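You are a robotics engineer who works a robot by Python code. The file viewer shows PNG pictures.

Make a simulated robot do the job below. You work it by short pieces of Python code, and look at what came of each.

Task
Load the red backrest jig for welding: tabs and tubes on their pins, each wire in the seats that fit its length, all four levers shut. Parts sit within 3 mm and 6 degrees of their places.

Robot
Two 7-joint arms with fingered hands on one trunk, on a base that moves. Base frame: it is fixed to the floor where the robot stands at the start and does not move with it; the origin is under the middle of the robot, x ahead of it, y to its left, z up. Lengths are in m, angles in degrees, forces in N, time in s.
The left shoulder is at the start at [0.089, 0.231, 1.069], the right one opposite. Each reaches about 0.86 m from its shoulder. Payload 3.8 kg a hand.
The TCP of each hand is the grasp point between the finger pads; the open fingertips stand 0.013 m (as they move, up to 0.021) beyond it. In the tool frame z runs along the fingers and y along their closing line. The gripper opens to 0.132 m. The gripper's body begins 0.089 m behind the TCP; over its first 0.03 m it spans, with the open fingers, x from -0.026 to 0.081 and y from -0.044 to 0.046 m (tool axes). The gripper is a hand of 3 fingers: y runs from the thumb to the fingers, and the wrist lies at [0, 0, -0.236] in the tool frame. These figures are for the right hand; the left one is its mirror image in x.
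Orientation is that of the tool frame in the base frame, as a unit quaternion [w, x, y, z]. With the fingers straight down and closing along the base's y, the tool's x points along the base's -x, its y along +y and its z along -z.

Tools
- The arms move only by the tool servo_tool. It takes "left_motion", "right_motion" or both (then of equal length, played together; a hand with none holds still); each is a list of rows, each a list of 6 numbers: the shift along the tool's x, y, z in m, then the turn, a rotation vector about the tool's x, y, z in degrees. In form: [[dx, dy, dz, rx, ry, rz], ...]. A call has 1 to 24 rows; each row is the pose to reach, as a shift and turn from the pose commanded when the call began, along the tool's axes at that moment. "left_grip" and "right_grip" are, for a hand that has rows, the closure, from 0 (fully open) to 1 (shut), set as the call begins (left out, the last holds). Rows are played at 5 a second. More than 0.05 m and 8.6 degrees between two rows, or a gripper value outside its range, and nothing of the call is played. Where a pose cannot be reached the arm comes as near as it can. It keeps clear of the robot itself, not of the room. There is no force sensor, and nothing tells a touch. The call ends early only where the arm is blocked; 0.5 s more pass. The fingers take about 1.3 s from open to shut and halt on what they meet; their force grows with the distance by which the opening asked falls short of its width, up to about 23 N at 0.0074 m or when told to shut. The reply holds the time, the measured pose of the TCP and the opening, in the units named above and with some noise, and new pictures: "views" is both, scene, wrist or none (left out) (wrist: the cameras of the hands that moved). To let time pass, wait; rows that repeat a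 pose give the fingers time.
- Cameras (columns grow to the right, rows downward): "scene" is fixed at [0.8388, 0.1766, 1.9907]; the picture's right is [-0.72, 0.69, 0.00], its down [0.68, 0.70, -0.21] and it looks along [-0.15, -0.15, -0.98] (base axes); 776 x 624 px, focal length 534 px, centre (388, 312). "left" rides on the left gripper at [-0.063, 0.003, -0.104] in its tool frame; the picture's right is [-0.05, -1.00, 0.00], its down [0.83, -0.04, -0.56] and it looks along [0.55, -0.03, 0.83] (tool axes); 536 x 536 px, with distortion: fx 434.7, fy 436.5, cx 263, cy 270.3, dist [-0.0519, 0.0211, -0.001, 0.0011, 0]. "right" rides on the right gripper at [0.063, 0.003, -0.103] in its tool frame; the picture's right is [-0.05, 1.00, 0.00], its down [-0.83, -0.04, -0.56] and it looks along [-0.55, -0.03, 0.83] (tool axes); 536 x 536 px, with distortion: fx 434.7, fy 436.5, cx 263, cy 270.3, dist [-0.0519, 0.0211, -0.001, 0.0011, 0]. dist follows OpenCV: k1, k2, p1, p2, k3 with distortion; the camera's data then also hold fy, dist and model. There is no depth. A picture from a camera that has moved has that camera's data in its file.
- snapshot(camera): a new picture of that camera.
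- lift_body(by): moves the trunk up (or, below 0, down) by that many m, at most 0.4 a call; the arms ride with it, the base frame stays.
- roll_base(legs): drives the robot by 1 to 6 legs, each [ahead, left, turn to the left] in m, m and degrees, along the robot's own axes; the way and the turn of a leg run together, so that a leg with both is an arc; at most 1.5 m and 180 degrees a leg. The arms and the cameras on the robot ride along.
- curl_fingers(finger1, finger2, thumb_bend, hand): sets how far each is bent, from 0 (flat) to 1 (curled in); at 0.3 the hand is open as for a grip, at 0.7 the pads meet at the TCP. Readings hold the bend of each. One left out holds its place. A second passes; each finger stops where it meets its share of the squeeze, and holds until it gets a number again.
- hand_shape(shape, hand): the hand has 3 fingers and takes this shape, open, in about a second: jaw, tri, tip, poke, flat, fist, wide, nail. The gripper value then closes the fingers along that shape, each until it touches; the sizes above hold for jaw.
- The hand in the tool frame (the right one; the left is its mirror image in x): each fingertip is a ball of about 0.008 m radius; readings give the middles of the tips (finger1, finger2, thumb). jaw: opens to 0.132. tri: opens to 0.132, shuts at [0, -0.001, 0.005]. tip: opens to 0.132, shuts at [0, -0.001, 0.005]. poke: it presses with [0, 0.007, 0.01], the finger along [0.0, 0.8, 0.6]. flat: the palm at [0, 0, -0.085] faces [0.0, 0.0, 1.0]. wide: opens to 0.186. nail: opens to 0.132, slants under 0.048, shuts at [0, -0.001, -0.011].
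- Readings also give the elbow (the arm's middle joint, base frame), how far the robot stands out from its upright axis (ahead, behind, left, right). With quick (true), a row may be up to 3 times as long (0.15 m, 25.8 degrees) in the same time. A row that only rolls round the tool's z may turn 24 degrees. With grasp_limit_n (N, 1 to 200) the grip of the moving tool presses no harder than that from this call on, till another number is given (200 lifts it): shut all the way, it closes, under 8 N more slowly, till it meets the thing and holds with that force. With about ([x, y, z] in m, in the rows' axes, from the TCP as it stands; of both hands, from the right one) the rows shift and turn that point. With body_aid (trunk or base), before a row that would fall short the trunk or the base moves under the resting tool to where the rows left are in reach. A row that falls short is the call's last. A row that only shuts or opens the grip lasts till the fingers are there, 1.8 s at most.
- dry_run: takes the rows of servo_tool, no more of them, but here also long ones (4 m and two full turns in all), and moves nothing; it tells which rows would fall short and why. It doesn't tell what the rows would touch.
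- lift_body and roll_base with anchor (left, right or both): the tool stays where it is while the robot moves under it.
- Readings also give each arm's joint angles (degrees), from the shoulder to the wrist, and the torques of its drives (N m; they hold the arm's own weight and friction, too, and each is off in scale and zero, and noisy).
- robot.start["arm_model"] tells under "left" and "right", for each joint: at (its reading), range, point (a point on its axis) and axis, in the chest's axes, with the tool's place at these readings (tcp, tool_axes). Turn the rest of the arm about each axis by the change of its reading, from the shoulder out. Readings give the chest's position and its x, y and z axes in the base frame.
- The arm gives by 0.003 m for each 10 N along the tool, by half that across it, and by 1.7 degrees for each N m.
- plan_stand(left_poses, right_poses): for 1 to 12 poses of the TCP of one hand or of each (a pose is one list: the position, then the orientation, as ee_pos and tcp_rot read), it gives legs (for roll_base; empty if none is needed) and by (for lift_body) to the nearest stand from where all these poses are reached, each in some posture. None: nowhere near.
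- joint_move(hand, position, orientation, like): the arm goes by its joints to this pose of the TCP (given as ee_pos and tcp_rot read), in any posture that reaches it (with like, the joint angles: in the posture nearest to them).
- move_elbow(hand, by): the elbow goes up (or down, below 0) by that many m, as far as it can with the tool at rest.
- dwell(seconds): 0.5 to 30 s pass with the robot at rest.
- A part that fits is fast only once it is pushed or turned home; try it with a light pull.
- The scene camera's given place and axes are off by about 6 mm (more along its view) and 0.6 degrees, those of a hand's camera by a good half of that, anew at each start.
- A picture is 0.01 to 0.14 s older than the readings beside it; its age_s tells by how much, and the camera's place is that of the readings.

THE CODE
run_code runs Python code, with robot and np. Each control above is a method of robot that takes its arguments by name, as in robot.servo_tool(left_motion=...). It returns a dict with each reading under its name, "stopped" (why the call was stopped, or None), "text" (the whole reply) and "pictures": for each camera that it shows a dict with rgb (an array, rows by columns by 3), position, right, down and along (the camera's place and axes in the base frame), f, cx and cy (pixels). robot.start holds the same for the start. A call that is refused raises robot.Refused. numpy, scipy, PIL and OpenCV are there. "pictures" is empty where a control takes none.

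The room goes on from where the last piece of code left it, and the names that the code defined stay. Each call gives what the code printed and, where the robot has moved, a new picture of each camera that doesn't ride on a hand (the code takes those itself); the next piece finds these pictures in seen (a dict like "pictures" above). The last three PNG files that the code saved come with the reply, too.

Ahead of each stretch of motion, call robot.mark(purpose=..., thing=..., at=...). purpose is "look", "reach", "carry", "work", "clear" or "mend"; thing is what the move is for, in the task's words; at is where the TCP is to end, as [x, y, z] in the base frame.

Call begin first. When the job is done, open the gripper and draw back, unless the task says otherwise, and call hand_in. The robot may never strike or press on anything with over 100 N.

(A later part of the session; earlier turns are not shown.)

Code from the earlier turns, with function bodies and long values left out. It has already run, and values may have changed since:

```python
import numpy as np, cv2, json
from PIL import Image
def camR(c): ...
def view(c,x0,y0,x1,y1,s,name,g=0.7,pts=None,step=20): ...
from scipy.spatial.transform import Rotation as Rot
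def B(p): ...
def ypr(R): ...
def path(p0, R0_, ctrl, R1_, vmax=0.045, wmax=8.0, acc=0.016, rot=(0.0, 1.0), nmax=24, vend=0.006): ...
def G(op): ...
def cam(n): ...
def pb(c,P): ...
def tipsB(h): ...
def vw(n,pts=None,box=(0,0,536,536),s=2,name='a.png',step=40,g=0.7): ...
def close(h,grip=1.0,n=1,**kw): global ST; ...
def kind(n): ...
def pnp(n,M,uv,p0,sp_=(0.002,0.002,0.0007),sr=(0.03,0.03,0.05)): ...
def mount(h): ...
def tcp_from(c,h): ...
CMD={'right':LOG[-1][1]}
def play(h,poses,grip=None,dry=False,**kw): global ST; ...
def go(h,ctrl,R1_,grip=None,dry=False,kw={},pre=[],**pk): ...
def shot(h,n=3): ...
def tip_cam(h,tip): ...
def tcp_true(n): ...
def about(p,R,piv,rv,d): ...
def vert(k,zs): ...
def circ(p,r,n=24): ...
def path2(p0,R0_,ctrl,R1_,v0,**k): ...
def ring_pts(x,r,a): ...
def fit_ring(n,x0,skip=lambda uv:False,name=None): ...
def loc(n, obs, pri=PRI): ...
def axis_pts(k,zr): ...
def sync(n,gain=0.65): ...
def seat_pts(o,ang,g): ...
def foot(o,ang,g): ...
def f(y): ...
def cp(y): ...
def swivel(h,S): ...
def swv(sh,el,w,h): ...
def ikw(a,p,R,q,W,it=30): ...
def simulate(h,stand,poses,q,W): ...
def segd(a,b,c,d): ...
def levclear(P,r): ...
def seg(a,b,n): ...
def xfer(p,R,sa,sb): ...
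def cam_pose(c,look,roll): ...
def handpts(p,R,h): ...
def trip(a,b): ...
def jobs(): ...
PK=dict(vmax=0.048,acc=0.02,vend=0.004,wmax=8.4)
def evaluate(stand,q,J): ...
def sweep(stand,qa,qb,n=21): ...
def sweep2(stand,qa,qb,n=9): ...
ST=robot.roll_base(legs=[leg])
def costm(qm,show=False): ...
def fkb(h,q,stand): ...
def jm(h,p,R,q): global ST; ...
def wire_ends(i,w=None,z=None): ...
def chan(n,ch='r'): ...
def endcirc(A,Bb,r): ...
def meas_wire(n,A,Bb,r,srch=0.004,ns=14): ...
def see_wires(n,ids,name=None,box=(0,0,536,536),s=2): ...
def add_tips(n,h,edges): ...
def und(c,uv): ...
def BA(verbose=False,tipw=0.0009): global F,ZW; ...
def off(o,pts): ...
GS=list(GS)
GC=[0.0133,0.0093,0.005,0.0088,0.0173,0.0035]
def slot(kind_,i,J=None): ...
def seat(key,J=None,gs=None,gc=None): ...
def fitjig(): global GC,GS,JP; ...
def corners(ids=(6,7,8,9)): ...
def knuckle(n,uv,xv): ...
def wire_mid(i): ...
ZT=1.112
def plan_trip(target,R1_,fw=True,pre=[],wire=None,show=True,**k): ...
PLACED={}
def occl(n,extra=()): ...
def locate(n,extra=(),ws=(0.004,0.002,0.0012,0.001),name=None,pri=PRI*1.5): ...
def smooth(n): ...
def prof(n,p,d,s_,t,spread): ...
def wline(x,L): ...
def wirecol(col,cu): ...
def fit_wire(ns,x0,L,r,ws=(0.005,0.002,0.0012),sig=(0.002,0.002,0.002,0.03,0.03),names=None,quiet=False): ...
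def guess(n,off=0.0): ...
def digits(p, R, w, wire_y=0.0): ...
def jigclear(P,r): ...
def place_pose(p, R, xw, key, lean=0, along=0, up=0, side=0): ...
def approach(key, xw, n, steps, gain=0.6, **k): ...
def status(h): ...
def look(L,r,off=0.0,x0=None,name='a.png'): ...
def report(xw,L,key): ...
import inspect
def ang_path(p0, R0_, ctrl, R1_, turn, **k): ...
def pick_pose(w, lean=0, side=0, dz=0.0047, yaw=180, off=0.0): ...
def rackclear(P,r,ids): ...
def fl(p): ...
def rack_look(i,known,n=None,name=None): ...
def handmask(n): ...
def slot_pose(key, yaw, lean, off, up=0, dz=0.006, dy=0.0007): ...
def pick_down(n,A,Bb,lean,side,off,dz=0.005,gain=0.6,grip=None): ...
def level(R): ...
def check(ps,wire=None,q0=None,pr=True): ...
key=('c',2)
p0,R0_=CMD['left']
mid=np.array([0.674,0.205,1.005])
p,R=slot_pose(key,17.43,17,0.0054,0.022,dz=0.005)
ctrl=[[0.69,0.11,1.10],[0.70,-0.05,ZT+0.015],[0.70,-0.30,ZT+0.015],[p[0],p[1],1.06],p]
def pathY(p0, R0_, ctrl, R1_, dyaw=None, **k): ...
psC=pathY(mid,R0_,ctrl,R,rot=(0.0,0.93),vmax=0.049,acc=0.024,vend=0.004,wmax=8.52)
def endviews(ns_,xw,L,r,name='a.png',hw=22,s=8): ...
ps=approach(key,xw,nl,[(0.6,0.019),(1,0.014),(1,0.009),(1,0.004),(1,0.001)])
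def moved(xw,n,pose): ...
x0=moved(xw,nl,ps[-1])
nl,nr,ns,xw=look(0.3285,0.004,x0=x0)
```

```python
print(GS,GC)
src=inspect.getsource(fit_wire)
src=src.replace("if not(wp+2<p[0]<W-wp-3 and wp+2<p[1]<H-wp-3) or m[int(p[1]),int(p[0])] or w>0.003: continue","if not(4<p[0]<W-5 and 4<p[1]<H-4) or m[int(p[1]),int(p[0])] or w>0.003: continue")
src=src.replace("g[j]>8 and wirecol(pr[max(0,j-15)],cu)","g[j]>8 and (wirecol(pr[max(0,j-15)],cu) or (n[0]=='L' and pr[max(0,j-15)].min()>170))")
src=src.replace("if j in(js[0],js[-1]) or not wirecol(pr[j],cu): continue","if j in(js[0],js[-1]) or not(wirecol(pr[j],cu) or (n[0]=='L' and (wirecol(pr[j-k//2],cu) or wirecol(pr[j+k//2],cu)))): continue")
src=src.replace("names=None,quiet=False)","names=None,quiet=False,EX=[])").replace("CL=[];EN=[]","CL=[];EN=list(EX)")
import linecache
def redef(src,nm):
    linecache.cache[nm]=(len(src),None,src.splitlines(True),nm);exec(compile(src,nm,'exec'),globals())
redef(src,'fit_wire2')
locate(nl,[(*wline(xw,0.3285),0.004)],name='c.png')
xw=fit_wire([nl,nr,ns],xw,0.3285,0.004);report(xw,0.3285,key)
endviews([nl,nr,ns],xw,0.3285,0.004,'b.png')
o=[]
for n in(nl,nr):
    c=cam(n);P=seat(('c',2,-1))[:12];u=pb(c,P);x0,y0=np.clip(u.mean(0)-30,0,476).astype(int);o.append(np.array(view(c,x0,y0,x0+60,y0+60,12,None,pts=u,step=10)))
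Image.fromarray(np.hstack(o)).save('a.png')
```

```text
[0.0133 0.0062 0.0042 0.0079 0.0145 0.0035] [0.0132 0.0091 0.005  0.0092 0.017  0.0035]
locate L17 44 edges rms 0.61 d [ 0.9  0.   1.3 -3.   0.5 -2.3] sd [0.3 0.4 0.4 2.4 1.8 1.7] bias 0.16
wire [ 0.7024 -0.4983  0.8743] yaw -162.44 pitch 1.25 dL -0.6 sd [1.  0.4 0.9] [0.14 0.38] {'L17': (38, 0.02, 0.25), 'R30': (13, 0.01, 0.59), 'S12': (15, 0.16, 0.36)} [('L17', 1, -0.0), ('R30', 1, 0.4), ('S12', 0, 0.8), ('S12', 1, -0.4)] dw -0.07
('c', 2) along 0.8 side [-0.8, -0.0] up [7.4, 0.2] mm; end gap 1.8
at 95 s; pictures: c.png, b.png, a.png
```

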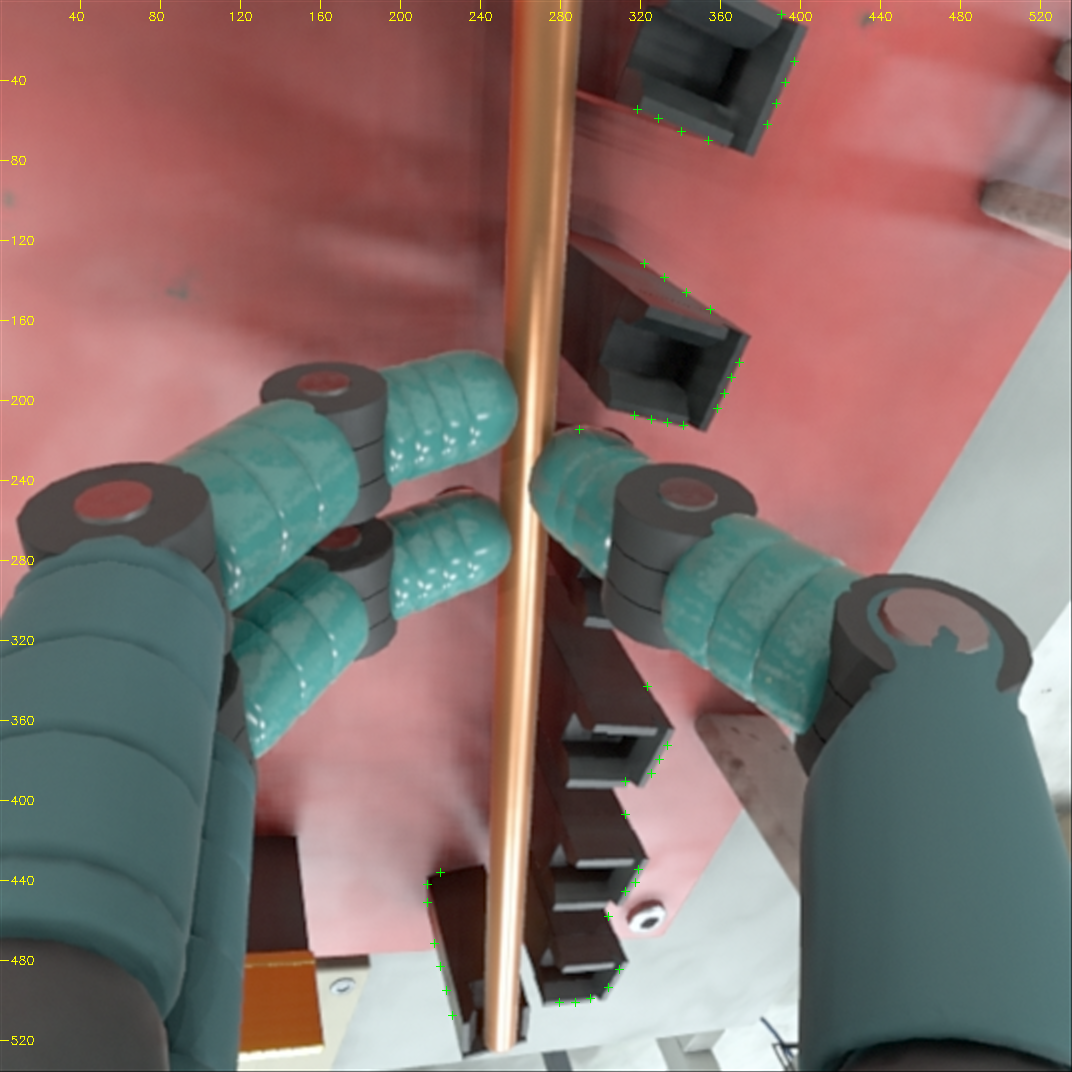

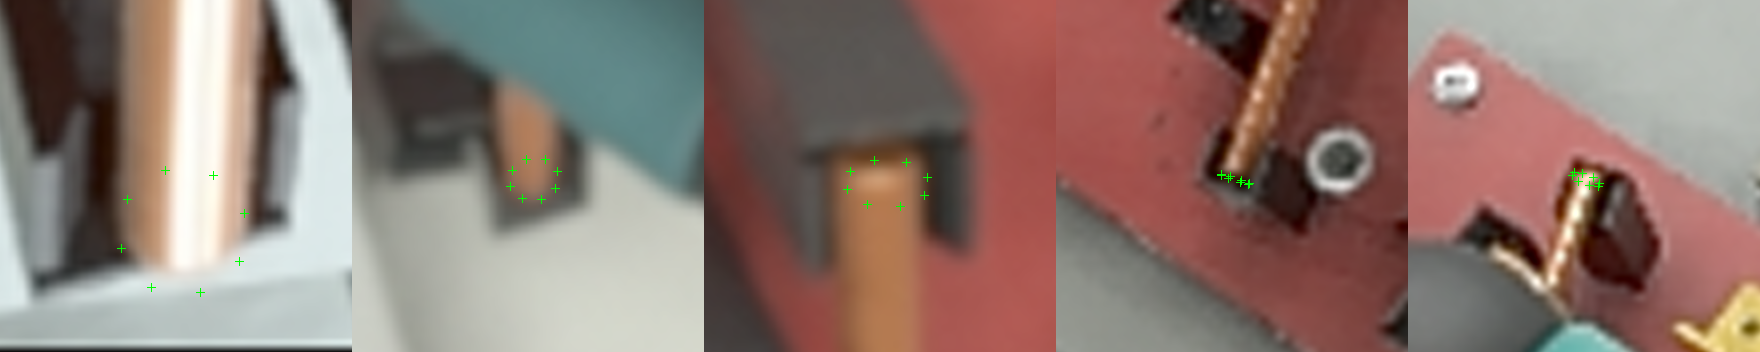

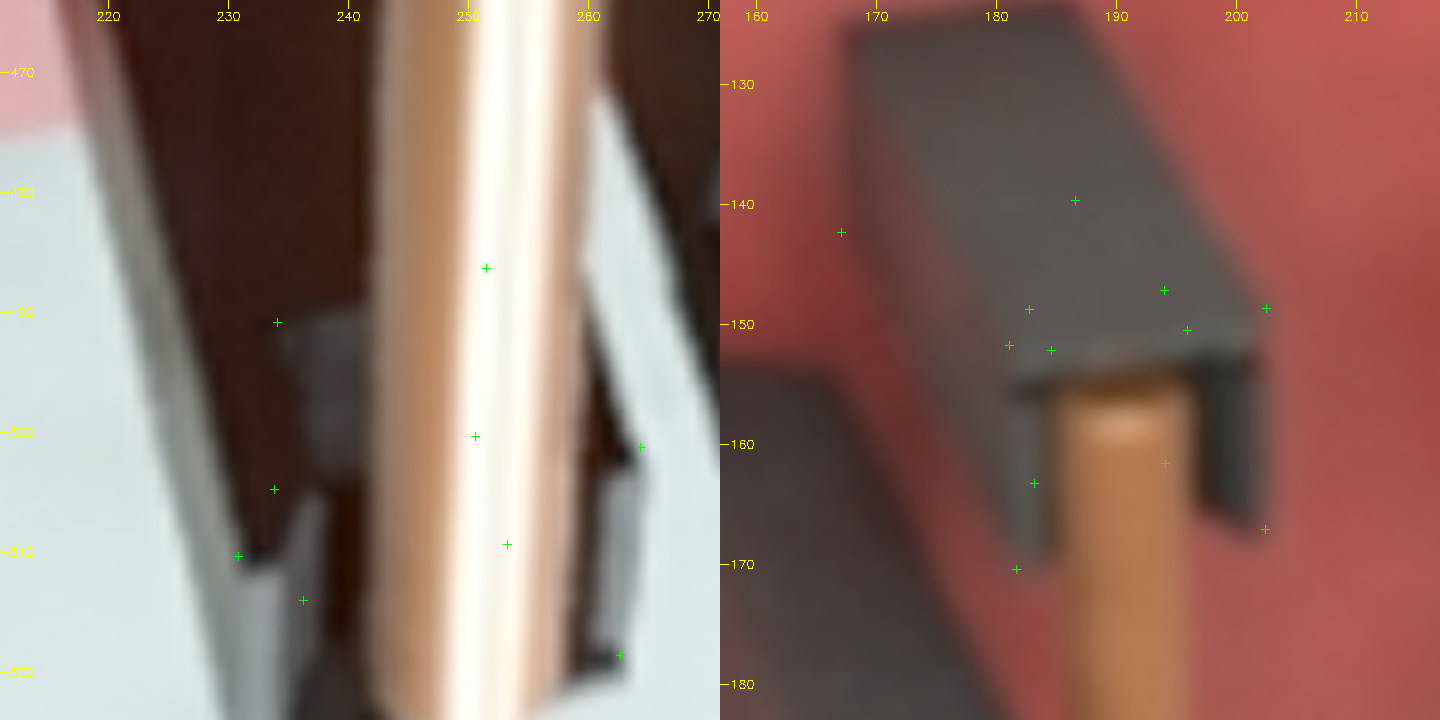

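```python
c_,ang,h_=slot(*key);t=np.array([np.cos(np.radians(ang)),np.sin(np.radians(ang)),0]);p0,R0_=CMD['left']
ps=[(p0+t*0.0013+[0,0,-0.0005],R0_),(p0+t*0.0013+[0,0,-0.0022],R0_)]
x0=xw.copy();x0[2]=0.8722;x0[4]=0.003
play('left',ps)
nl,nr,ns,xw=look(0.3285,0.004,x0=x0);report(xw,0.3285,key)
endviews([nl,nr,ns],xw,0.3285,0.004,'b.png')
```

```text
left t 96.0 tcp [ 0.6982 -0.4964  0.8759] rpy [-16.95  -1.09  17.31] open 0.005 elbow [ 0.671 -0.14   1.164] q [95.2, 26.6, -84.1, 87.0, 79.2, -63.2, -154.5] stopped None
  miss mm [0.8 2.  1. ] 2 rows
L18 tcp by camera [ 0.6962 -0.4975  0.8772] [-16.86  -1.19  17.42] - cmd [-1.2  0.9  2.4]
locate L18 49 edges rms 0.59 d [ 1.1 -0.2  1.7 -1.4  1.5 -2.3] sd [0.3 0.3 0.3 1.7 2.3 1.9] bias -0.08
locate R31 137 edges rms 0.22 d [-2.3 -0.3 -1.8  0.4  1.9  0.5] sd [0.7 0.6 0.5 1.2 1.4 1.1] bias 0.23
wire [ 0.7034 -0.4976  0.8716] yaw -162.62 pitch 0.27 dL -1.5 sd [1.8 0.7 1.3] [0.18 0.49] {'L18': (38, -0.0, 0.2), 'R31': (12, 0.07, 0.73), 'S13': (13, 0.27, 0.25)} [('L18', 1, 0.0), ('R31', 1, 0.2), ('S13', 0, 0.9)] dw -0.12
in tool [-171.7    1.5    8.5] [156.7   0.2   0.9]
('c', 2) along 1.8 side [0.1, -0.2] up [1.9, 0.3] mm; end gap 1.8
at 96 s; pictures: scene, a.png, b.png
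```

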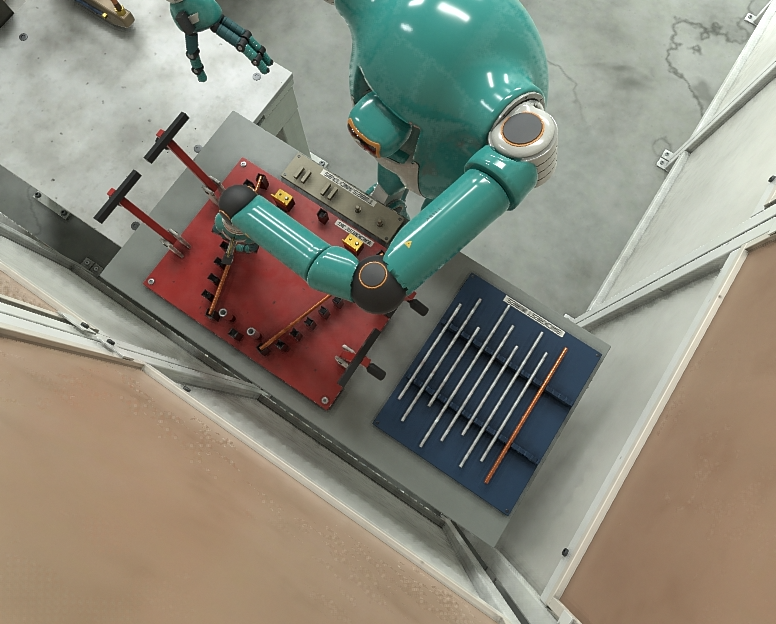

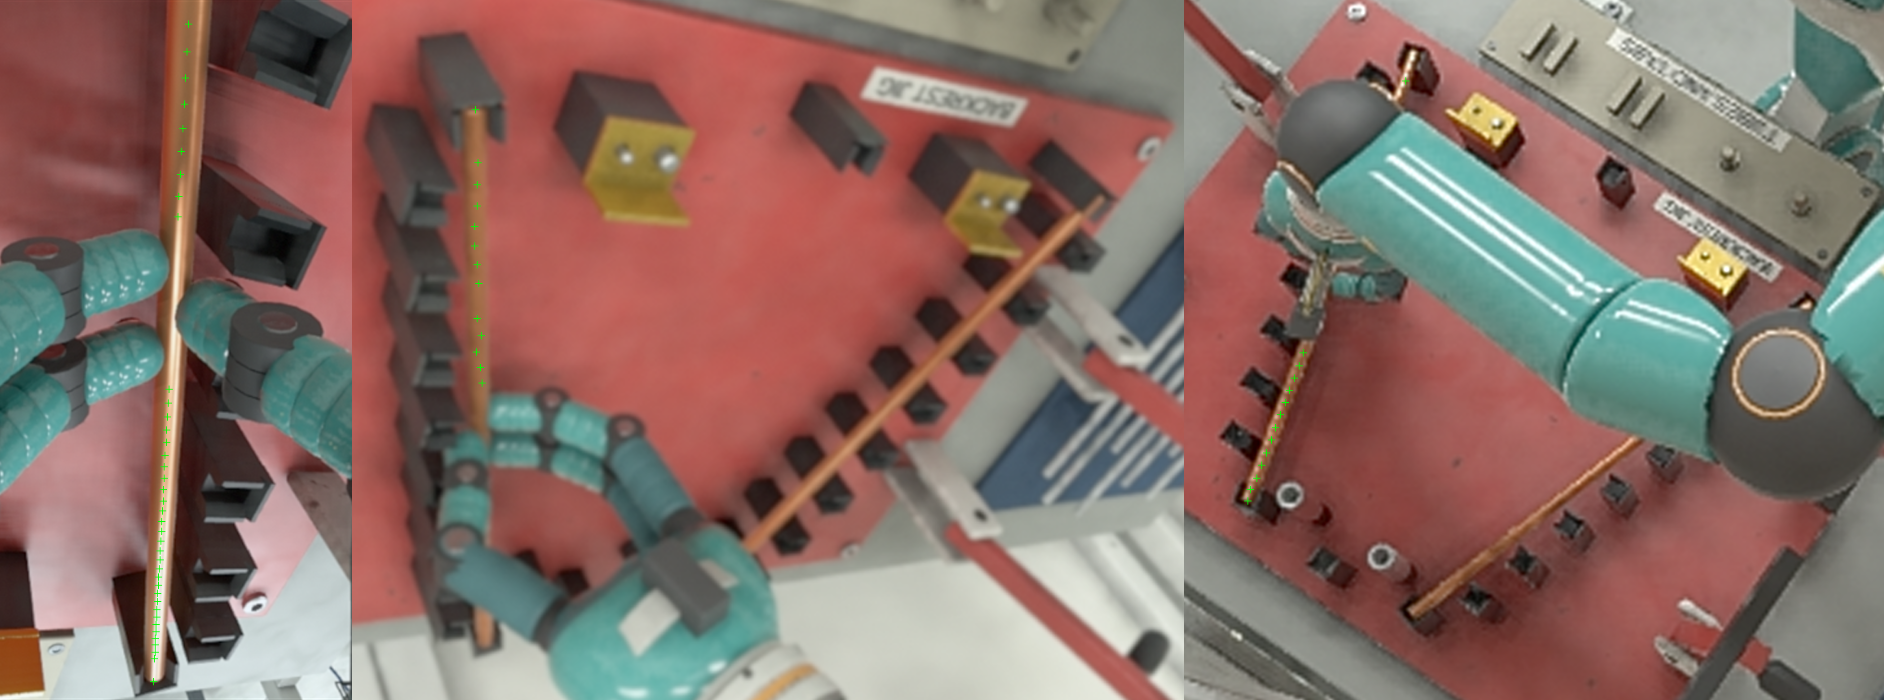

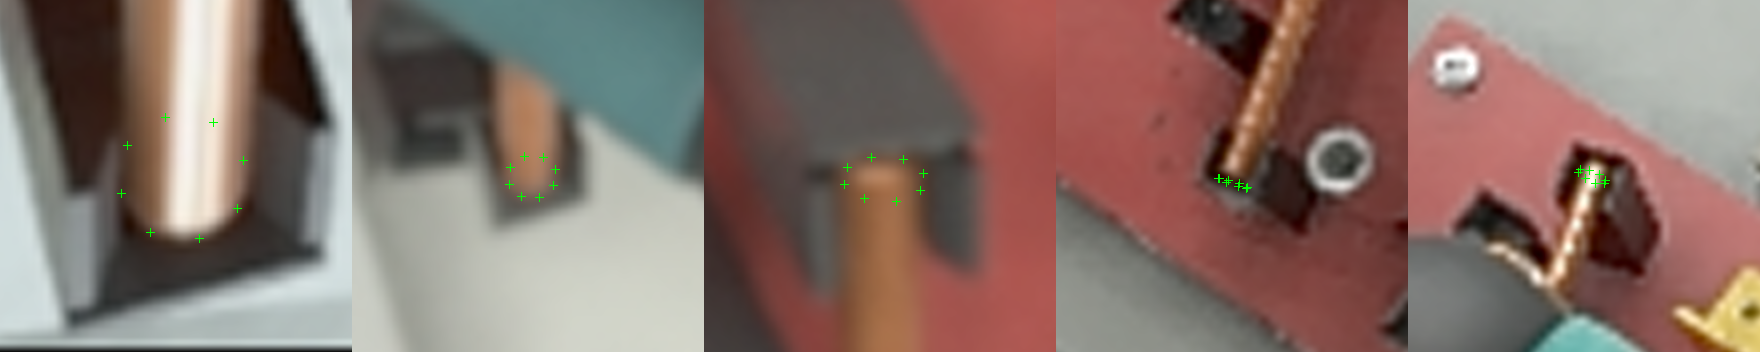

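```python
p0,R0_=CMD['left']
robot.mark(purpose='clear',thing='copper wire in the right seats',at=fl(p0-R0_[:,2]*0.02))
close('left',G(0.013),2)
nl,nr,ns,xw=look(0.3285,0.004,x0=xw,name=None);report(xw,0.3285,key)
endviews([nl,nr,ns],xw,0.3285,0.004,'b.png')
PLACED[key]=(*wline(xw,0.3285),0.004)
pre=[(p0-R0_[:,2]*d,R0_) for d in(0.008,)]
p,R=pick_pose(wire_mid(8),7,0.0005,0.005);tgt=p-R[:,2]*0.022
a0=pre[-1][0]
ctrl=[a0-R0_[:,2]*0.10,[0.70,-0.33,ZT+0.005],[0.70,0.02,ZT+0.005],tgt-R[:,2]*0.09,tgt]
ps=pre+pathY(a0,R0_,ctrl,R,rot=(0.025,0.97),vmax=0.0495,acc=0.026,vend=0.008,wmax=8.55)
o=check(ps)
for k,(a,b) in enumerate(ps): print(k,a.round(3),ypr(b).round(0),o[k][0].round(0))
```

```text
left t 97.5 tcp [ 0.6971 -0.5     0.8757] rpy [-17.01  -1.29  17.45] open 0.0133 elbow [ 0.669 -0.141  1.163] q [95.1, 26.5, -84.1, 86.9, 79.1, -63.1, -154.5] stopped None
 tips [[-0.0119, 0.0136, 0.0052], [0.0117, 0.0146, 0.0051], [0.0003, -0.015, 0.0042]]
L19 tcp by camera [ 0.6963 -0.4991  0.8733] [-16.96  -1.22  17.51] - cmd [-1.1 -0.7 -1.6]
locate L19 45 edges rms 0.54 d [ 1.5  1.1 -1.1 -0.7  1.2 -1.2] sd [0.3 0.3 0.3 1.7 2.  1.6] bias 0.01
locate R32 139 edges rms 0.2 d [-2.7 -0.3 -1.7  0.2  2.4  0.4] sd [0.7 0.6 0.5 1.1 1.4 1.1] bias 0.22
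wire [ 0.7037 -0.4974  0.8716] yaw -162.58 pitch 0.27 dL -0.8 sd [1.2 0.5 1.2] [0.17 0.46] {'L19': (47, -0.01, 0.29), 'R32': (13, -0.25, 0.85), 'S14': (13, 0.21, 0.27)} [('L19', 1, -0.0), ('R32', 1, 0.3), ('S14', 0, 1.3)] dw -0.13
in tool [-172.     2.3    7.5] [156.4   0.8  -0.6]
('c', 2) along 2.2 side [0.0, -0.1] up [1.9, 0.3] mm; end gap 1.8
25 rows err 0.0001 arm 0.044 hand 0.022 wire 1 head 1 wire-wall 1 wall 0.063 marg 18 step 0.0484 8.39 end q [  87.  120. -113.   99.  116.  -55.  -92.]
0 [ 0.697 -0.496  0.883] [-17.  -1.  18.] [  96.   27.  -84.   88.   79.  -64. -153.]
1 [ 0.694 -0.49   0.902] [-17.  -1.  18.] [  97.   29.  -83.   91.   81.  -65. -153.]
2 [ 0.691 -0.474  0.942] [-16.  -1.  22.] [ 100.   33.  -81.   96.   83.  -69. -147.]
3 [ 0.69  -0.451  0.984] [-15.  -1.  28.] [ 104.   37.  -78.  100.   87.  -74. -141.]
4 [ 0.691 -0.422  1.023] [-14.  -1.  35.] [ 107.   42.  -76.  103.   91.  -78. -134.]
5 [ 0.694 -0.389  1.058] [-13.  -1.  43.] [ 110.   47.  -75.  106.   95.  -83. -128.]
6 [ 0.696 -0.351  1.082] [-12.  -1.  52.] [ 111.   52.  -73.  109.   99.  -86. -122.]
7 [ 0.698 -0.313  1.097] [-11.  -1.  60.] [ 112.   58.  -73.  111.  102.  -89. -116.]
8 [ 0.699 -0.274  1.107] [-9. -1. 68.] [ 113.   64.  -73.  114.  104.  -91. -111.]
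9 [ 0.7   -0.237  1.113] [-8. -1. 76.] [ 113.   69.  -73.  116.  107.  -93. -107.]
10 [ 0.7   -0.199  1.116] [-7. -1. 85.] [ 112.   75.  -73.  117.  109.  -94. -103.]
11 [ 0.7   -0.162  1.117] [-6. -1. 93.] [112.  81. -73. 118. 110. -96. -99.]
12 [ 0.7   -0.126  1.116] [ -5.  -1. 101.] [111.  87. -74. 119. 111. -97. -96.]
13 [ 0.699 -0.089  1.114] [ -3.  -1. 109.] [110.  92. -75. 119. 112. -97. -94.]
14 [ 0.698 -0.052  1.11 ] [ -2.  -1. 118.] [108.  98. -76. 118. 112. -97. -92.]
15 [ 0.696 -0.015  1.103] [ -1.  -0. 126.] [106. 104. -77. 118. 112. -97. -90.]
16 [0.694 0.023 1.093] [  0.  -0. 134.] [104. 109. -79. 116. 112. -96. -90.]
17 [0.69  0.061 1.079] [  1.  -0. 143.] [102. 114. -81. 115. 112. -94. -89.]
18 [0.685 0.099 1.061] [  3.  -0. 151.] [ 99. 119. -84. 113. 111. -91. -89.]
19 [0.679 0.138 1.035] [  4.  -0. 159.] [ 96. 123. -88. 110. 111. -86. -89.]
20 [0.672 0.174 1.004] [  5.  -0. 167.] [ 94. 125. -94. 107. 111. -80. -90.]
21 [0.666 0.204 0.967] [  6.  -0. 173.] [  91.  126. -100.  103.  113.  -72.  -91.]
22 [0.663 0.221 0.926] [  7.  -0. 178.] [  89.  124. -107.  101.  114.  -64.  -91.]
23 [0.662 0.224 0.896] [  7.   0. 180.] [  87.  122. -111.  100.  116.  -58.  -91.]
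24 [0.661 0.223 0.88 ] [  7.   0. 180.] [  87.  120. -113.   99.  116.  -55.  -92.]
at 98 s; pictures: scene, b.png
```

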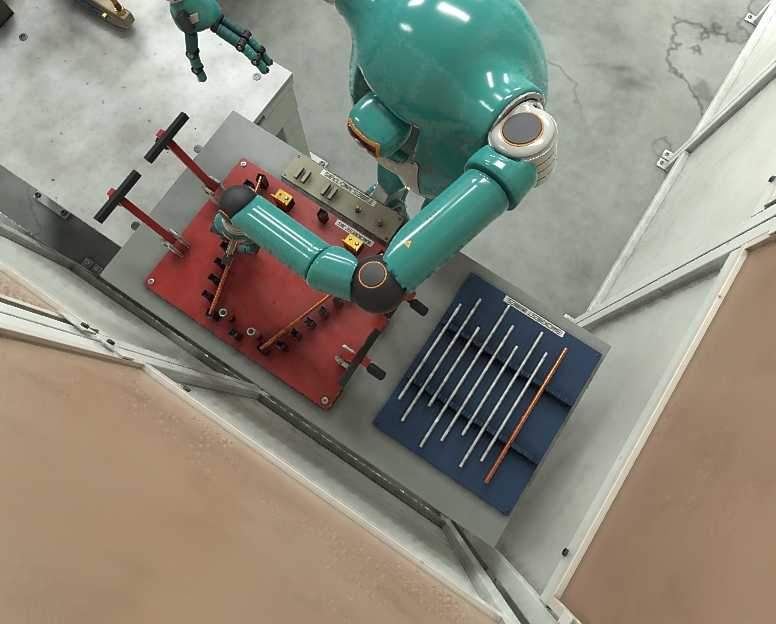

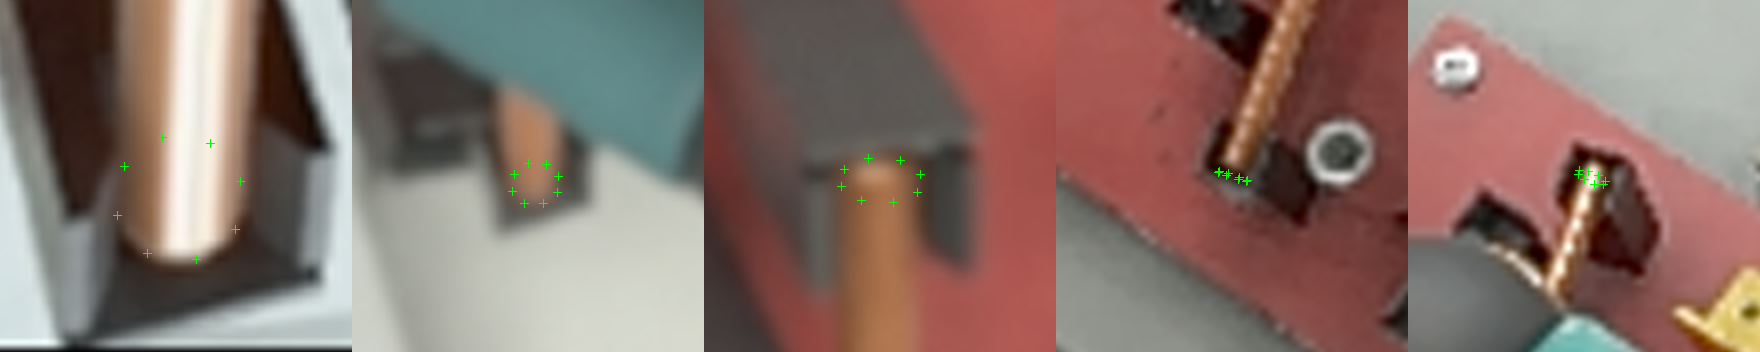

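```python
PLACED[key]=(*wline(np.r_[slot(*key)[0]+[0,0,0.004],np.radians(17.43),0],0.3285),0.004)
ctrl=[p0-R0_[:,2]*0.11,[0.70,-0.33,ZT+0.012],[0.70,0.02,ZT+0.012],tgt-R[:,2]*0.09,tgt]
for rot in((0.025,0.97),(0.022,0.985),(0.02,0.995)):
    ps=pathY(p0,R0_,ctrl,R,rot=rot,vmax=0.0495,acc=0.024,vend=0.006,wmax=8.55)
    if len(ps)<=24: break
o=check(ps);print([(a.round(3),ypr(b).round(0)) for a,b in ps[:3]+ps[-3:]])
assert len(ps)<=24
robot.mark(purpose='reach',thing='third copper wire',at=fl(p))
play('left',ps)
n_,A_,B_=rack_look(8,[7,6,5],None,'a.png')
```

```text
24 rows err 0.0 arm 0.049 hand 0.029 wire 1 head 1 wire-wall 1 wall 0.063 marg 17 step 0.0493 8.55 end q [  87.  120. -113.   99.  116.  -55.  -92.]
[(array([ 0.696, -0.493,  0.892]), array([-17.,  -1.,  18.])), (array([ 0.692, -0.479,  0.931]), array([-16.,  -1.,  21.])), (array([ 0.69 , -0.457,  0.975]), array([-16.,  -1.,  27.])), (array([0.662, 0.222, 0.921]), array([  7.,  -0., 179.])), (array([0.662, 0.224, 0.894]), array([  7.,   0., 180.])), (array([0.661, 0.223, 0.88 ]), array([  7.,   0., 180.]))]
left t 102.7 tcp [0.6647 0.2236 0.8803] rpy [  7.02  -0.06 179.68] open 0.0139 elbow [0.413 0.238 1.276] q [86.4, 119.0, -113.0, 98.4, 116.3, -55.4, -91.8] stopped None
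  miss mm [ 3.2  0.8 -0. ] 24 rows
L20 tcp by camera [0.6643 0.2226 0.8806] [  6.97  -0.   179.73] - cmd [ 2.9 -0.3  0.3]
L20 cam d [ 0.9  0.7 -0.6 -0.8 -0.6  0.9] wire d [-0.  -0.8 -0. ] others [-0.2 -0.1 -0.  -0.2  0.1  0.  -0.   0.3 -0. ] {8: (23, 0.08), 7: (22, 0.29), 6: (21, 0.23), 5: (11, 0.63)} [0.]
 wire in tool [-167.2    2.2   28.2] [160.8   0.7  28.3]
at 103 s; pictures: scene, a.png
```

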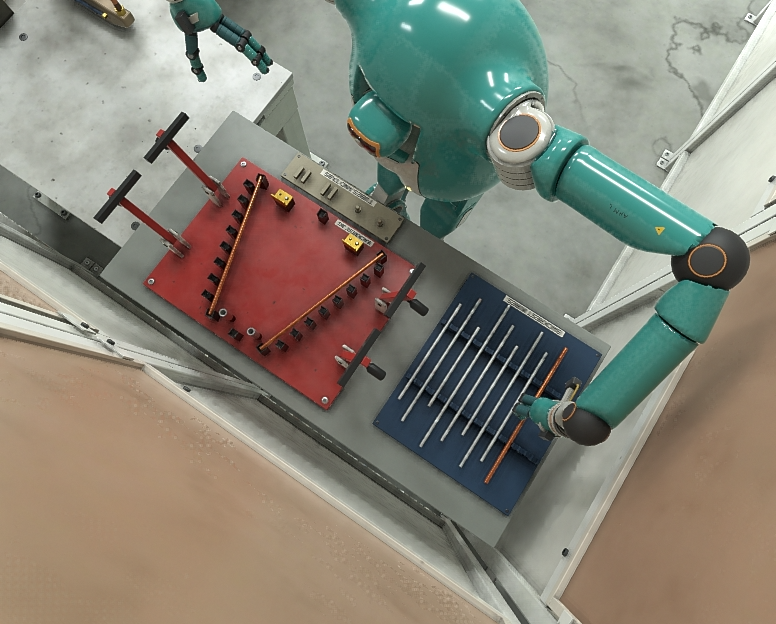

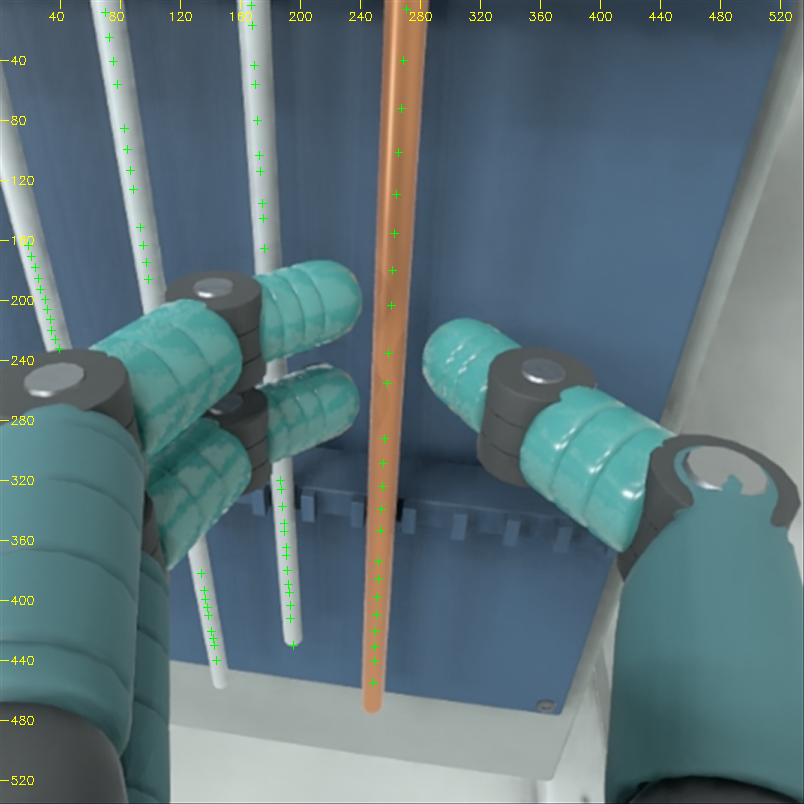

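```python
pick_down(n_,A_,B_,7,0.0004,0.0)
n_,A_,B_=rack_look(8,[7,6,5],None,'a.png')
```

```text
lag [3.2 0.7 1. ] move [ -3.2  -3.9 -22.9] [-0.04  0.04  0.25]
left t 103.6 tcp [0.6625 0.2195 0.857 ] rpy [  7.03  -0.05 179.57] open 0.0139 elbow [0.428 0.238 1.273] q [84.5, 116.7, -115.3, 98.4, 117.0, -50.8, -92.1] stopped None
  miss mm [ 1.1 -0.2 -1.5] 4 rows
L21 tcp by camera [0.6621 0.2196 0.8574] [  6.9   -0.   179.57] - cmd [ 0.7 -0.1 -1.1]
L21 cam d [ 0.7  1.2 -0.3 -0.7 -0.1  0.3] wire d [ 0.2 -0.8 -0. ] others [-0.  -0.  -0.1 -0.1  0.1  0.   0.   0.   0. ] {8: (24, 0.43), 7: (23, 0.47), 6: (14, 0.56)} [0.1]
 wire in tool [-165.6    2.2    4.9] [162.4   0.2   4.9]
at 104 s; pictures: scene, a.png
```

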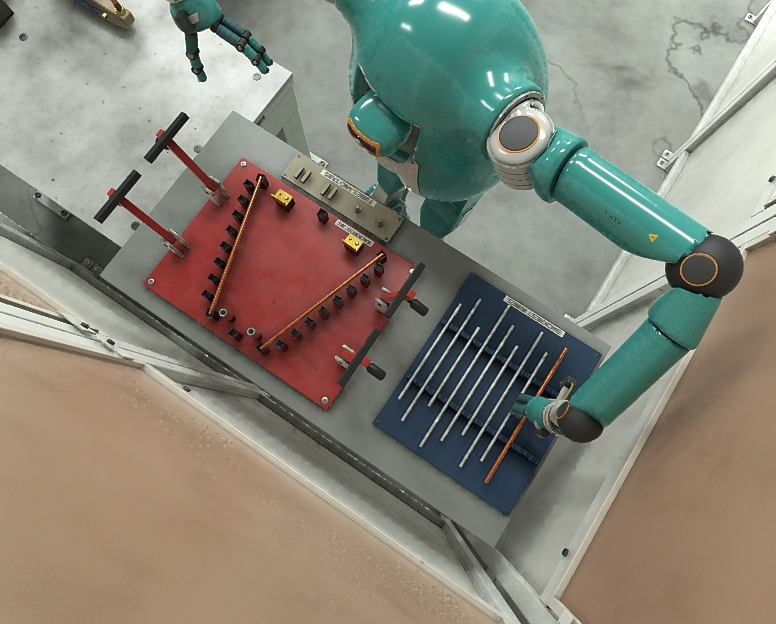

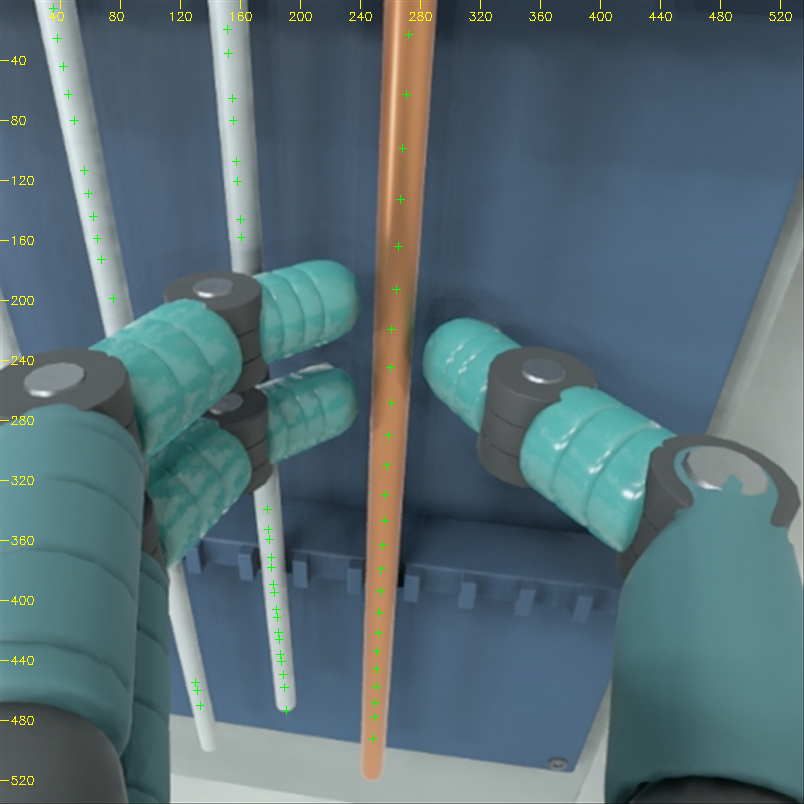

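```python
close('left',G(0.0025),2)
key=('c',1);p,R=slot_pose(key,180,0,0.0016,0.019,dz=0.0055);p0,R0_=CMD['left']
def plan2(p,R,fw,pre,wire=None,rot=None,dyaw=None,**k):
    a0,Ra=pre[-1] if pre else CMD['left'];pk=dict(PK);pk.update(k)
    ps=list(pre)+pathY(a0,Ra,trip(a0,p),R,dyaw=dyaw,rot=rot or ((0.28,0.8) if fw else (0.2,0.75)),**pk);check(ps,wire);return ps
ps=plan2(p,R,True,[(p0+[0,0,0.006],R0_)],(0.0016,0.3285),vmax=0.049,vend=0.007)
print([a.round(3) for a,b in ps[:3]+ps[-3:]])
assert len(ps)<=24 and 0.003<ST['left_opening']<0.008
robot.mark(purpose='carry',thing='third copper wire to the middle seats',at=fl(p-[0,0,0.019]))
play('left',ps)
nl,nr,ns,xw=look(0.3285,0.004,0.0016);report(xw,0.3285,key)
endviews([nl,nr,ns],xw,0.3285,0.004,'b.png')
```

```text
left t 104.9 tcp [0.6627 0.2197 0.8573] rpy [  7.02  -0.06 179.68] open 0.0051 elbow [0.428 0.238 1.273] q [84.5, 116.7, -115.3, 98.4, 117.0, -50.8, -92.0] stopped None
 tips [[-0.0115, 0.0103, 0.0049], [0.0117, 0.0098, 0.0051], [0.0001, -0.0094, 0.0029]]
22 rows err 0.0002 arm 0.065 hand 0.037 wire 0.041 head 0.069 wire-wall 0.141 wall 0.063 marg 19 step 0.0489 0.9 end q [ 99.  37. -87.  93.  93. -76.   1.]
[array([0.661, 0.22 , 0.865]), array([0.662, 0.219, 0.882]), array([0.663, 0.214, 0.918]), array([ 0.703, -0.381,  0.933]), array([ 0.703, -0.382,  0.908]), array([ 0.703, -0.382,  0.895])]
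left t 109.7 tcp [ 0.7056 -0.3815  0.8963] rpy [  0.04   0.34 179.9 ] open 0.0 elbow [ 0.679 -0.095  1.207] q [100.9, 37.2, -89.5, 92.7, 94.6, -74.2, 0.6] stopped None
  miss mm [2.2 0.6 1.3] 22 rows
L22 tcp by camera [ 0.7064 -0.3822  0.8957] [  0.18   0.19 179.95] - cmd [ 3.1 -0.1  0.7]
locate L22 31 edges rms 0.34 d [ 1.3 -0.8  0.2  2.3  0.1  1. ] sd [0.5 0.7 0.5 2.9 1.9 1.8] bias -0.07
locate R33 128 edges rms 0.22 d [-2.5 -0.2 -1.7  0.5  2.   0.7] sd [0.7 0.7 0.5 1.2 1.4 1.1] bias 0.21
wire [ 0.7064 -0.3818  0.8756] yaw -0.44 pitch -2.03 dL -0.1 sd [2.  0.1 0.5] [0.06 0.32] {'L22': (38, 0.04, 0.23), 'R33': (28, -0.15, 0.52), 'S15': (20, -0.38, 0.41)} [('S15', 0, 0.3)] dw 0.16
in tool [-163.3   -0.1   13.4] [165.    1.9  25.4]
('c', 1) along 4.7 side [2.3, -0.4] up [10.9, -0.8] mm; end gap 2.0
at 110 s; pictures: scene, a.png, b.png
```

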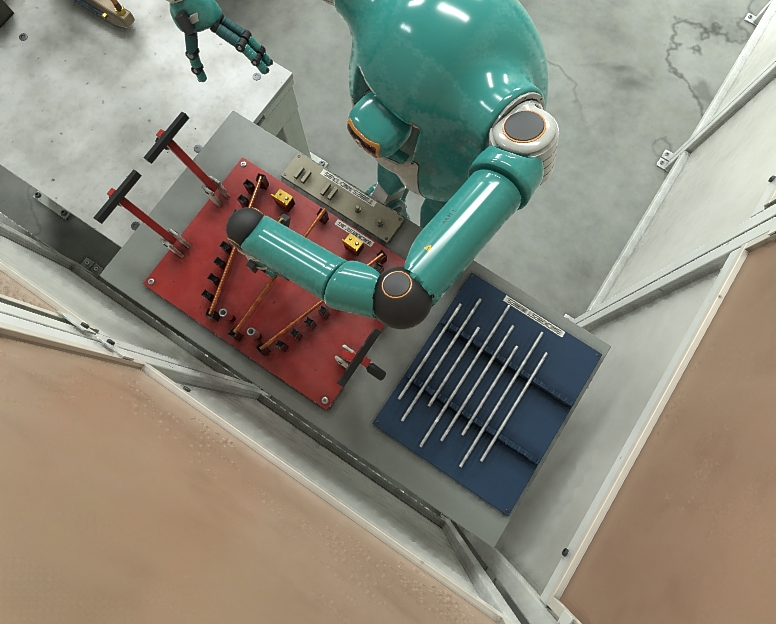

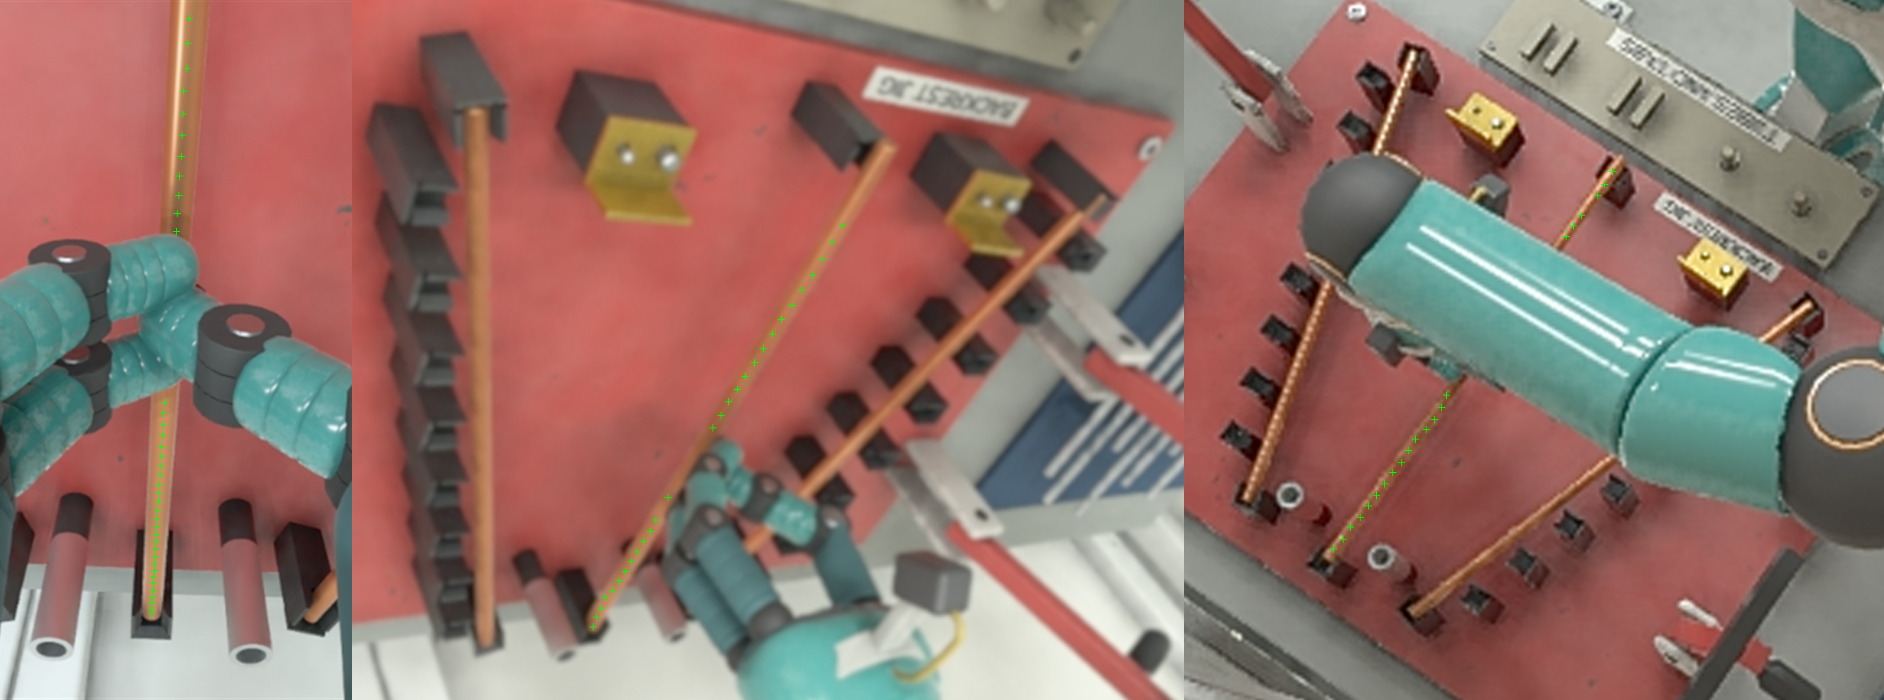

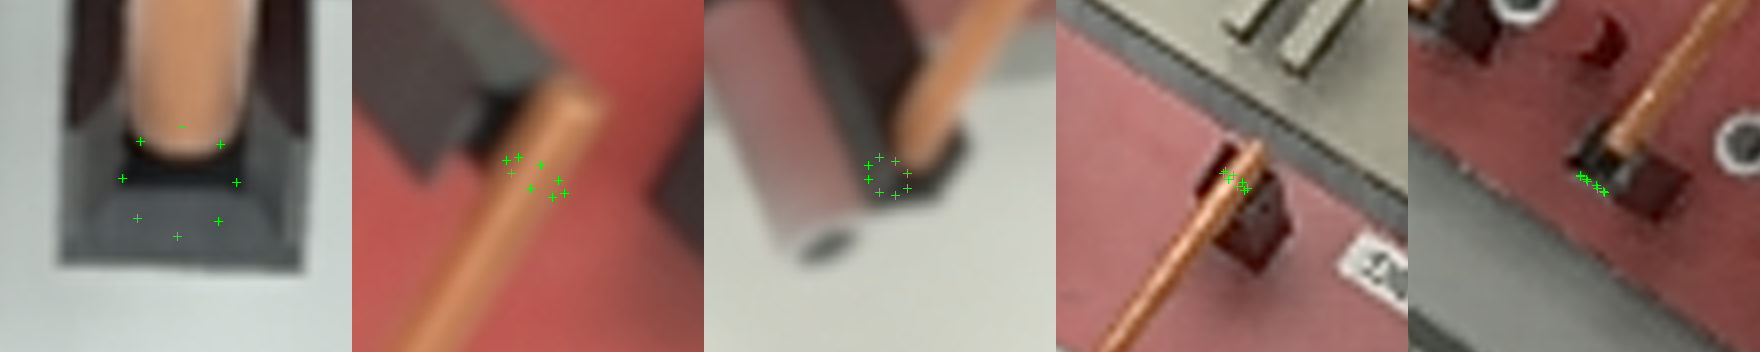

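```python
print(ST['text'])
x0=xw.copy();x0[0]-=0.011;x0[2]+=0.0003
xw=fit_wire([nl,nr,ns],x0,0.3285,0.004,sig=(0.003,0.002,0.002,0.03,0.03));report(xw,0.3285,key)
endviews([nl,nr,ns],xw,0.3285,0.004,'b.png')
vw(nl,name='a.png')
vw(nr,box=(280,130,440,380),s=5,name='c.png')
```

```text
clock: 109.7
left_ee_pos: [0.7714, -0.2197, 0.8963]
left_tcp_rot: [0.0, 0.994, 0.108, 0.003]
left_opening: 0.0
left_shape: jaw
left_bend: [0.73, 0.73, 0.75]
left_fingertips: [[-0.0117, 0.0017, 0.0028], [0.0113, 0.0017, 0.0024], [0.0003, -0.0013, -0.0005]]
left_joint angles: [100.9, 37.2, -89.5, 92.7, 94.6, -74.2, 0.6]
left_joint torques: [10.78, 6.05, 9.46, -1.02, -0.07, 0.08, 0.01]
left_elbow: [0.6829, 0.0546, 1.2074]
right_ee_pos: [0.5799, -0.5074, 1.0824]
right_tcp_rot: [0.067, -0.303, 0.923, 0.229]
right_opening: 0.1312
right_shape: jaw
right_bend: [0.3, 0.3, 0.31]
right_fingertips: [[0.0118, 0.0734, 0.0046], [-0.0123, 0.0735, 0.0053], [-0.0008, -0.0759, 0.0043]]
right_joint angles: [81.4, 115.9, -58.9, 131.4, 137.8, -72.5, -95.8]
right_joint torques: [4.96, 3.92, 6.19, -3.24, 0.3, 0.2, -0.15]
right_elbow: [0.3242, -0.7666, 1.2945]
left joints allow a turn about the tool's z of: [170.0, -170.0]
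trunk travel left (down, up): [-0.468, 0.013]
robot x, y, heading: [0.3147, -0.2237, -2.9]
stands out: [0.502, 0.28, 0.364, 0.618]
chest position: [0.3073, -0.2239, 1.1729]
chest axes: [[0.9811, -0.0489, -0.1871], [0.0498, 0.9988, 0.0], [0.1868, -0.0093, 0.9823]]
wire [ 0.6961 -0.3817  0.876 ] yaw -0.42 pitch -2.14 dL -0.3 sd [0.7 0.1 0.4] [0.06 0.19] {'L22': (34, 0.04, 0.2), 'R33': (30, -0.22, 0.48), 'S15': (21, -0.36, 0.43)} [('L22', 1, -0.1), ('R33', 0, 0.3), ('R33', 1, 0.5), ('S15', 0, -0.7), ('S15', 1, 0.2)] dw 0.31
('c', 1) along -5.6 side [2.3, -0.2] up [11.6, -0.6] mm; end gap 2.0
at 110 s; pictures: b.png, a.png, c.png
```

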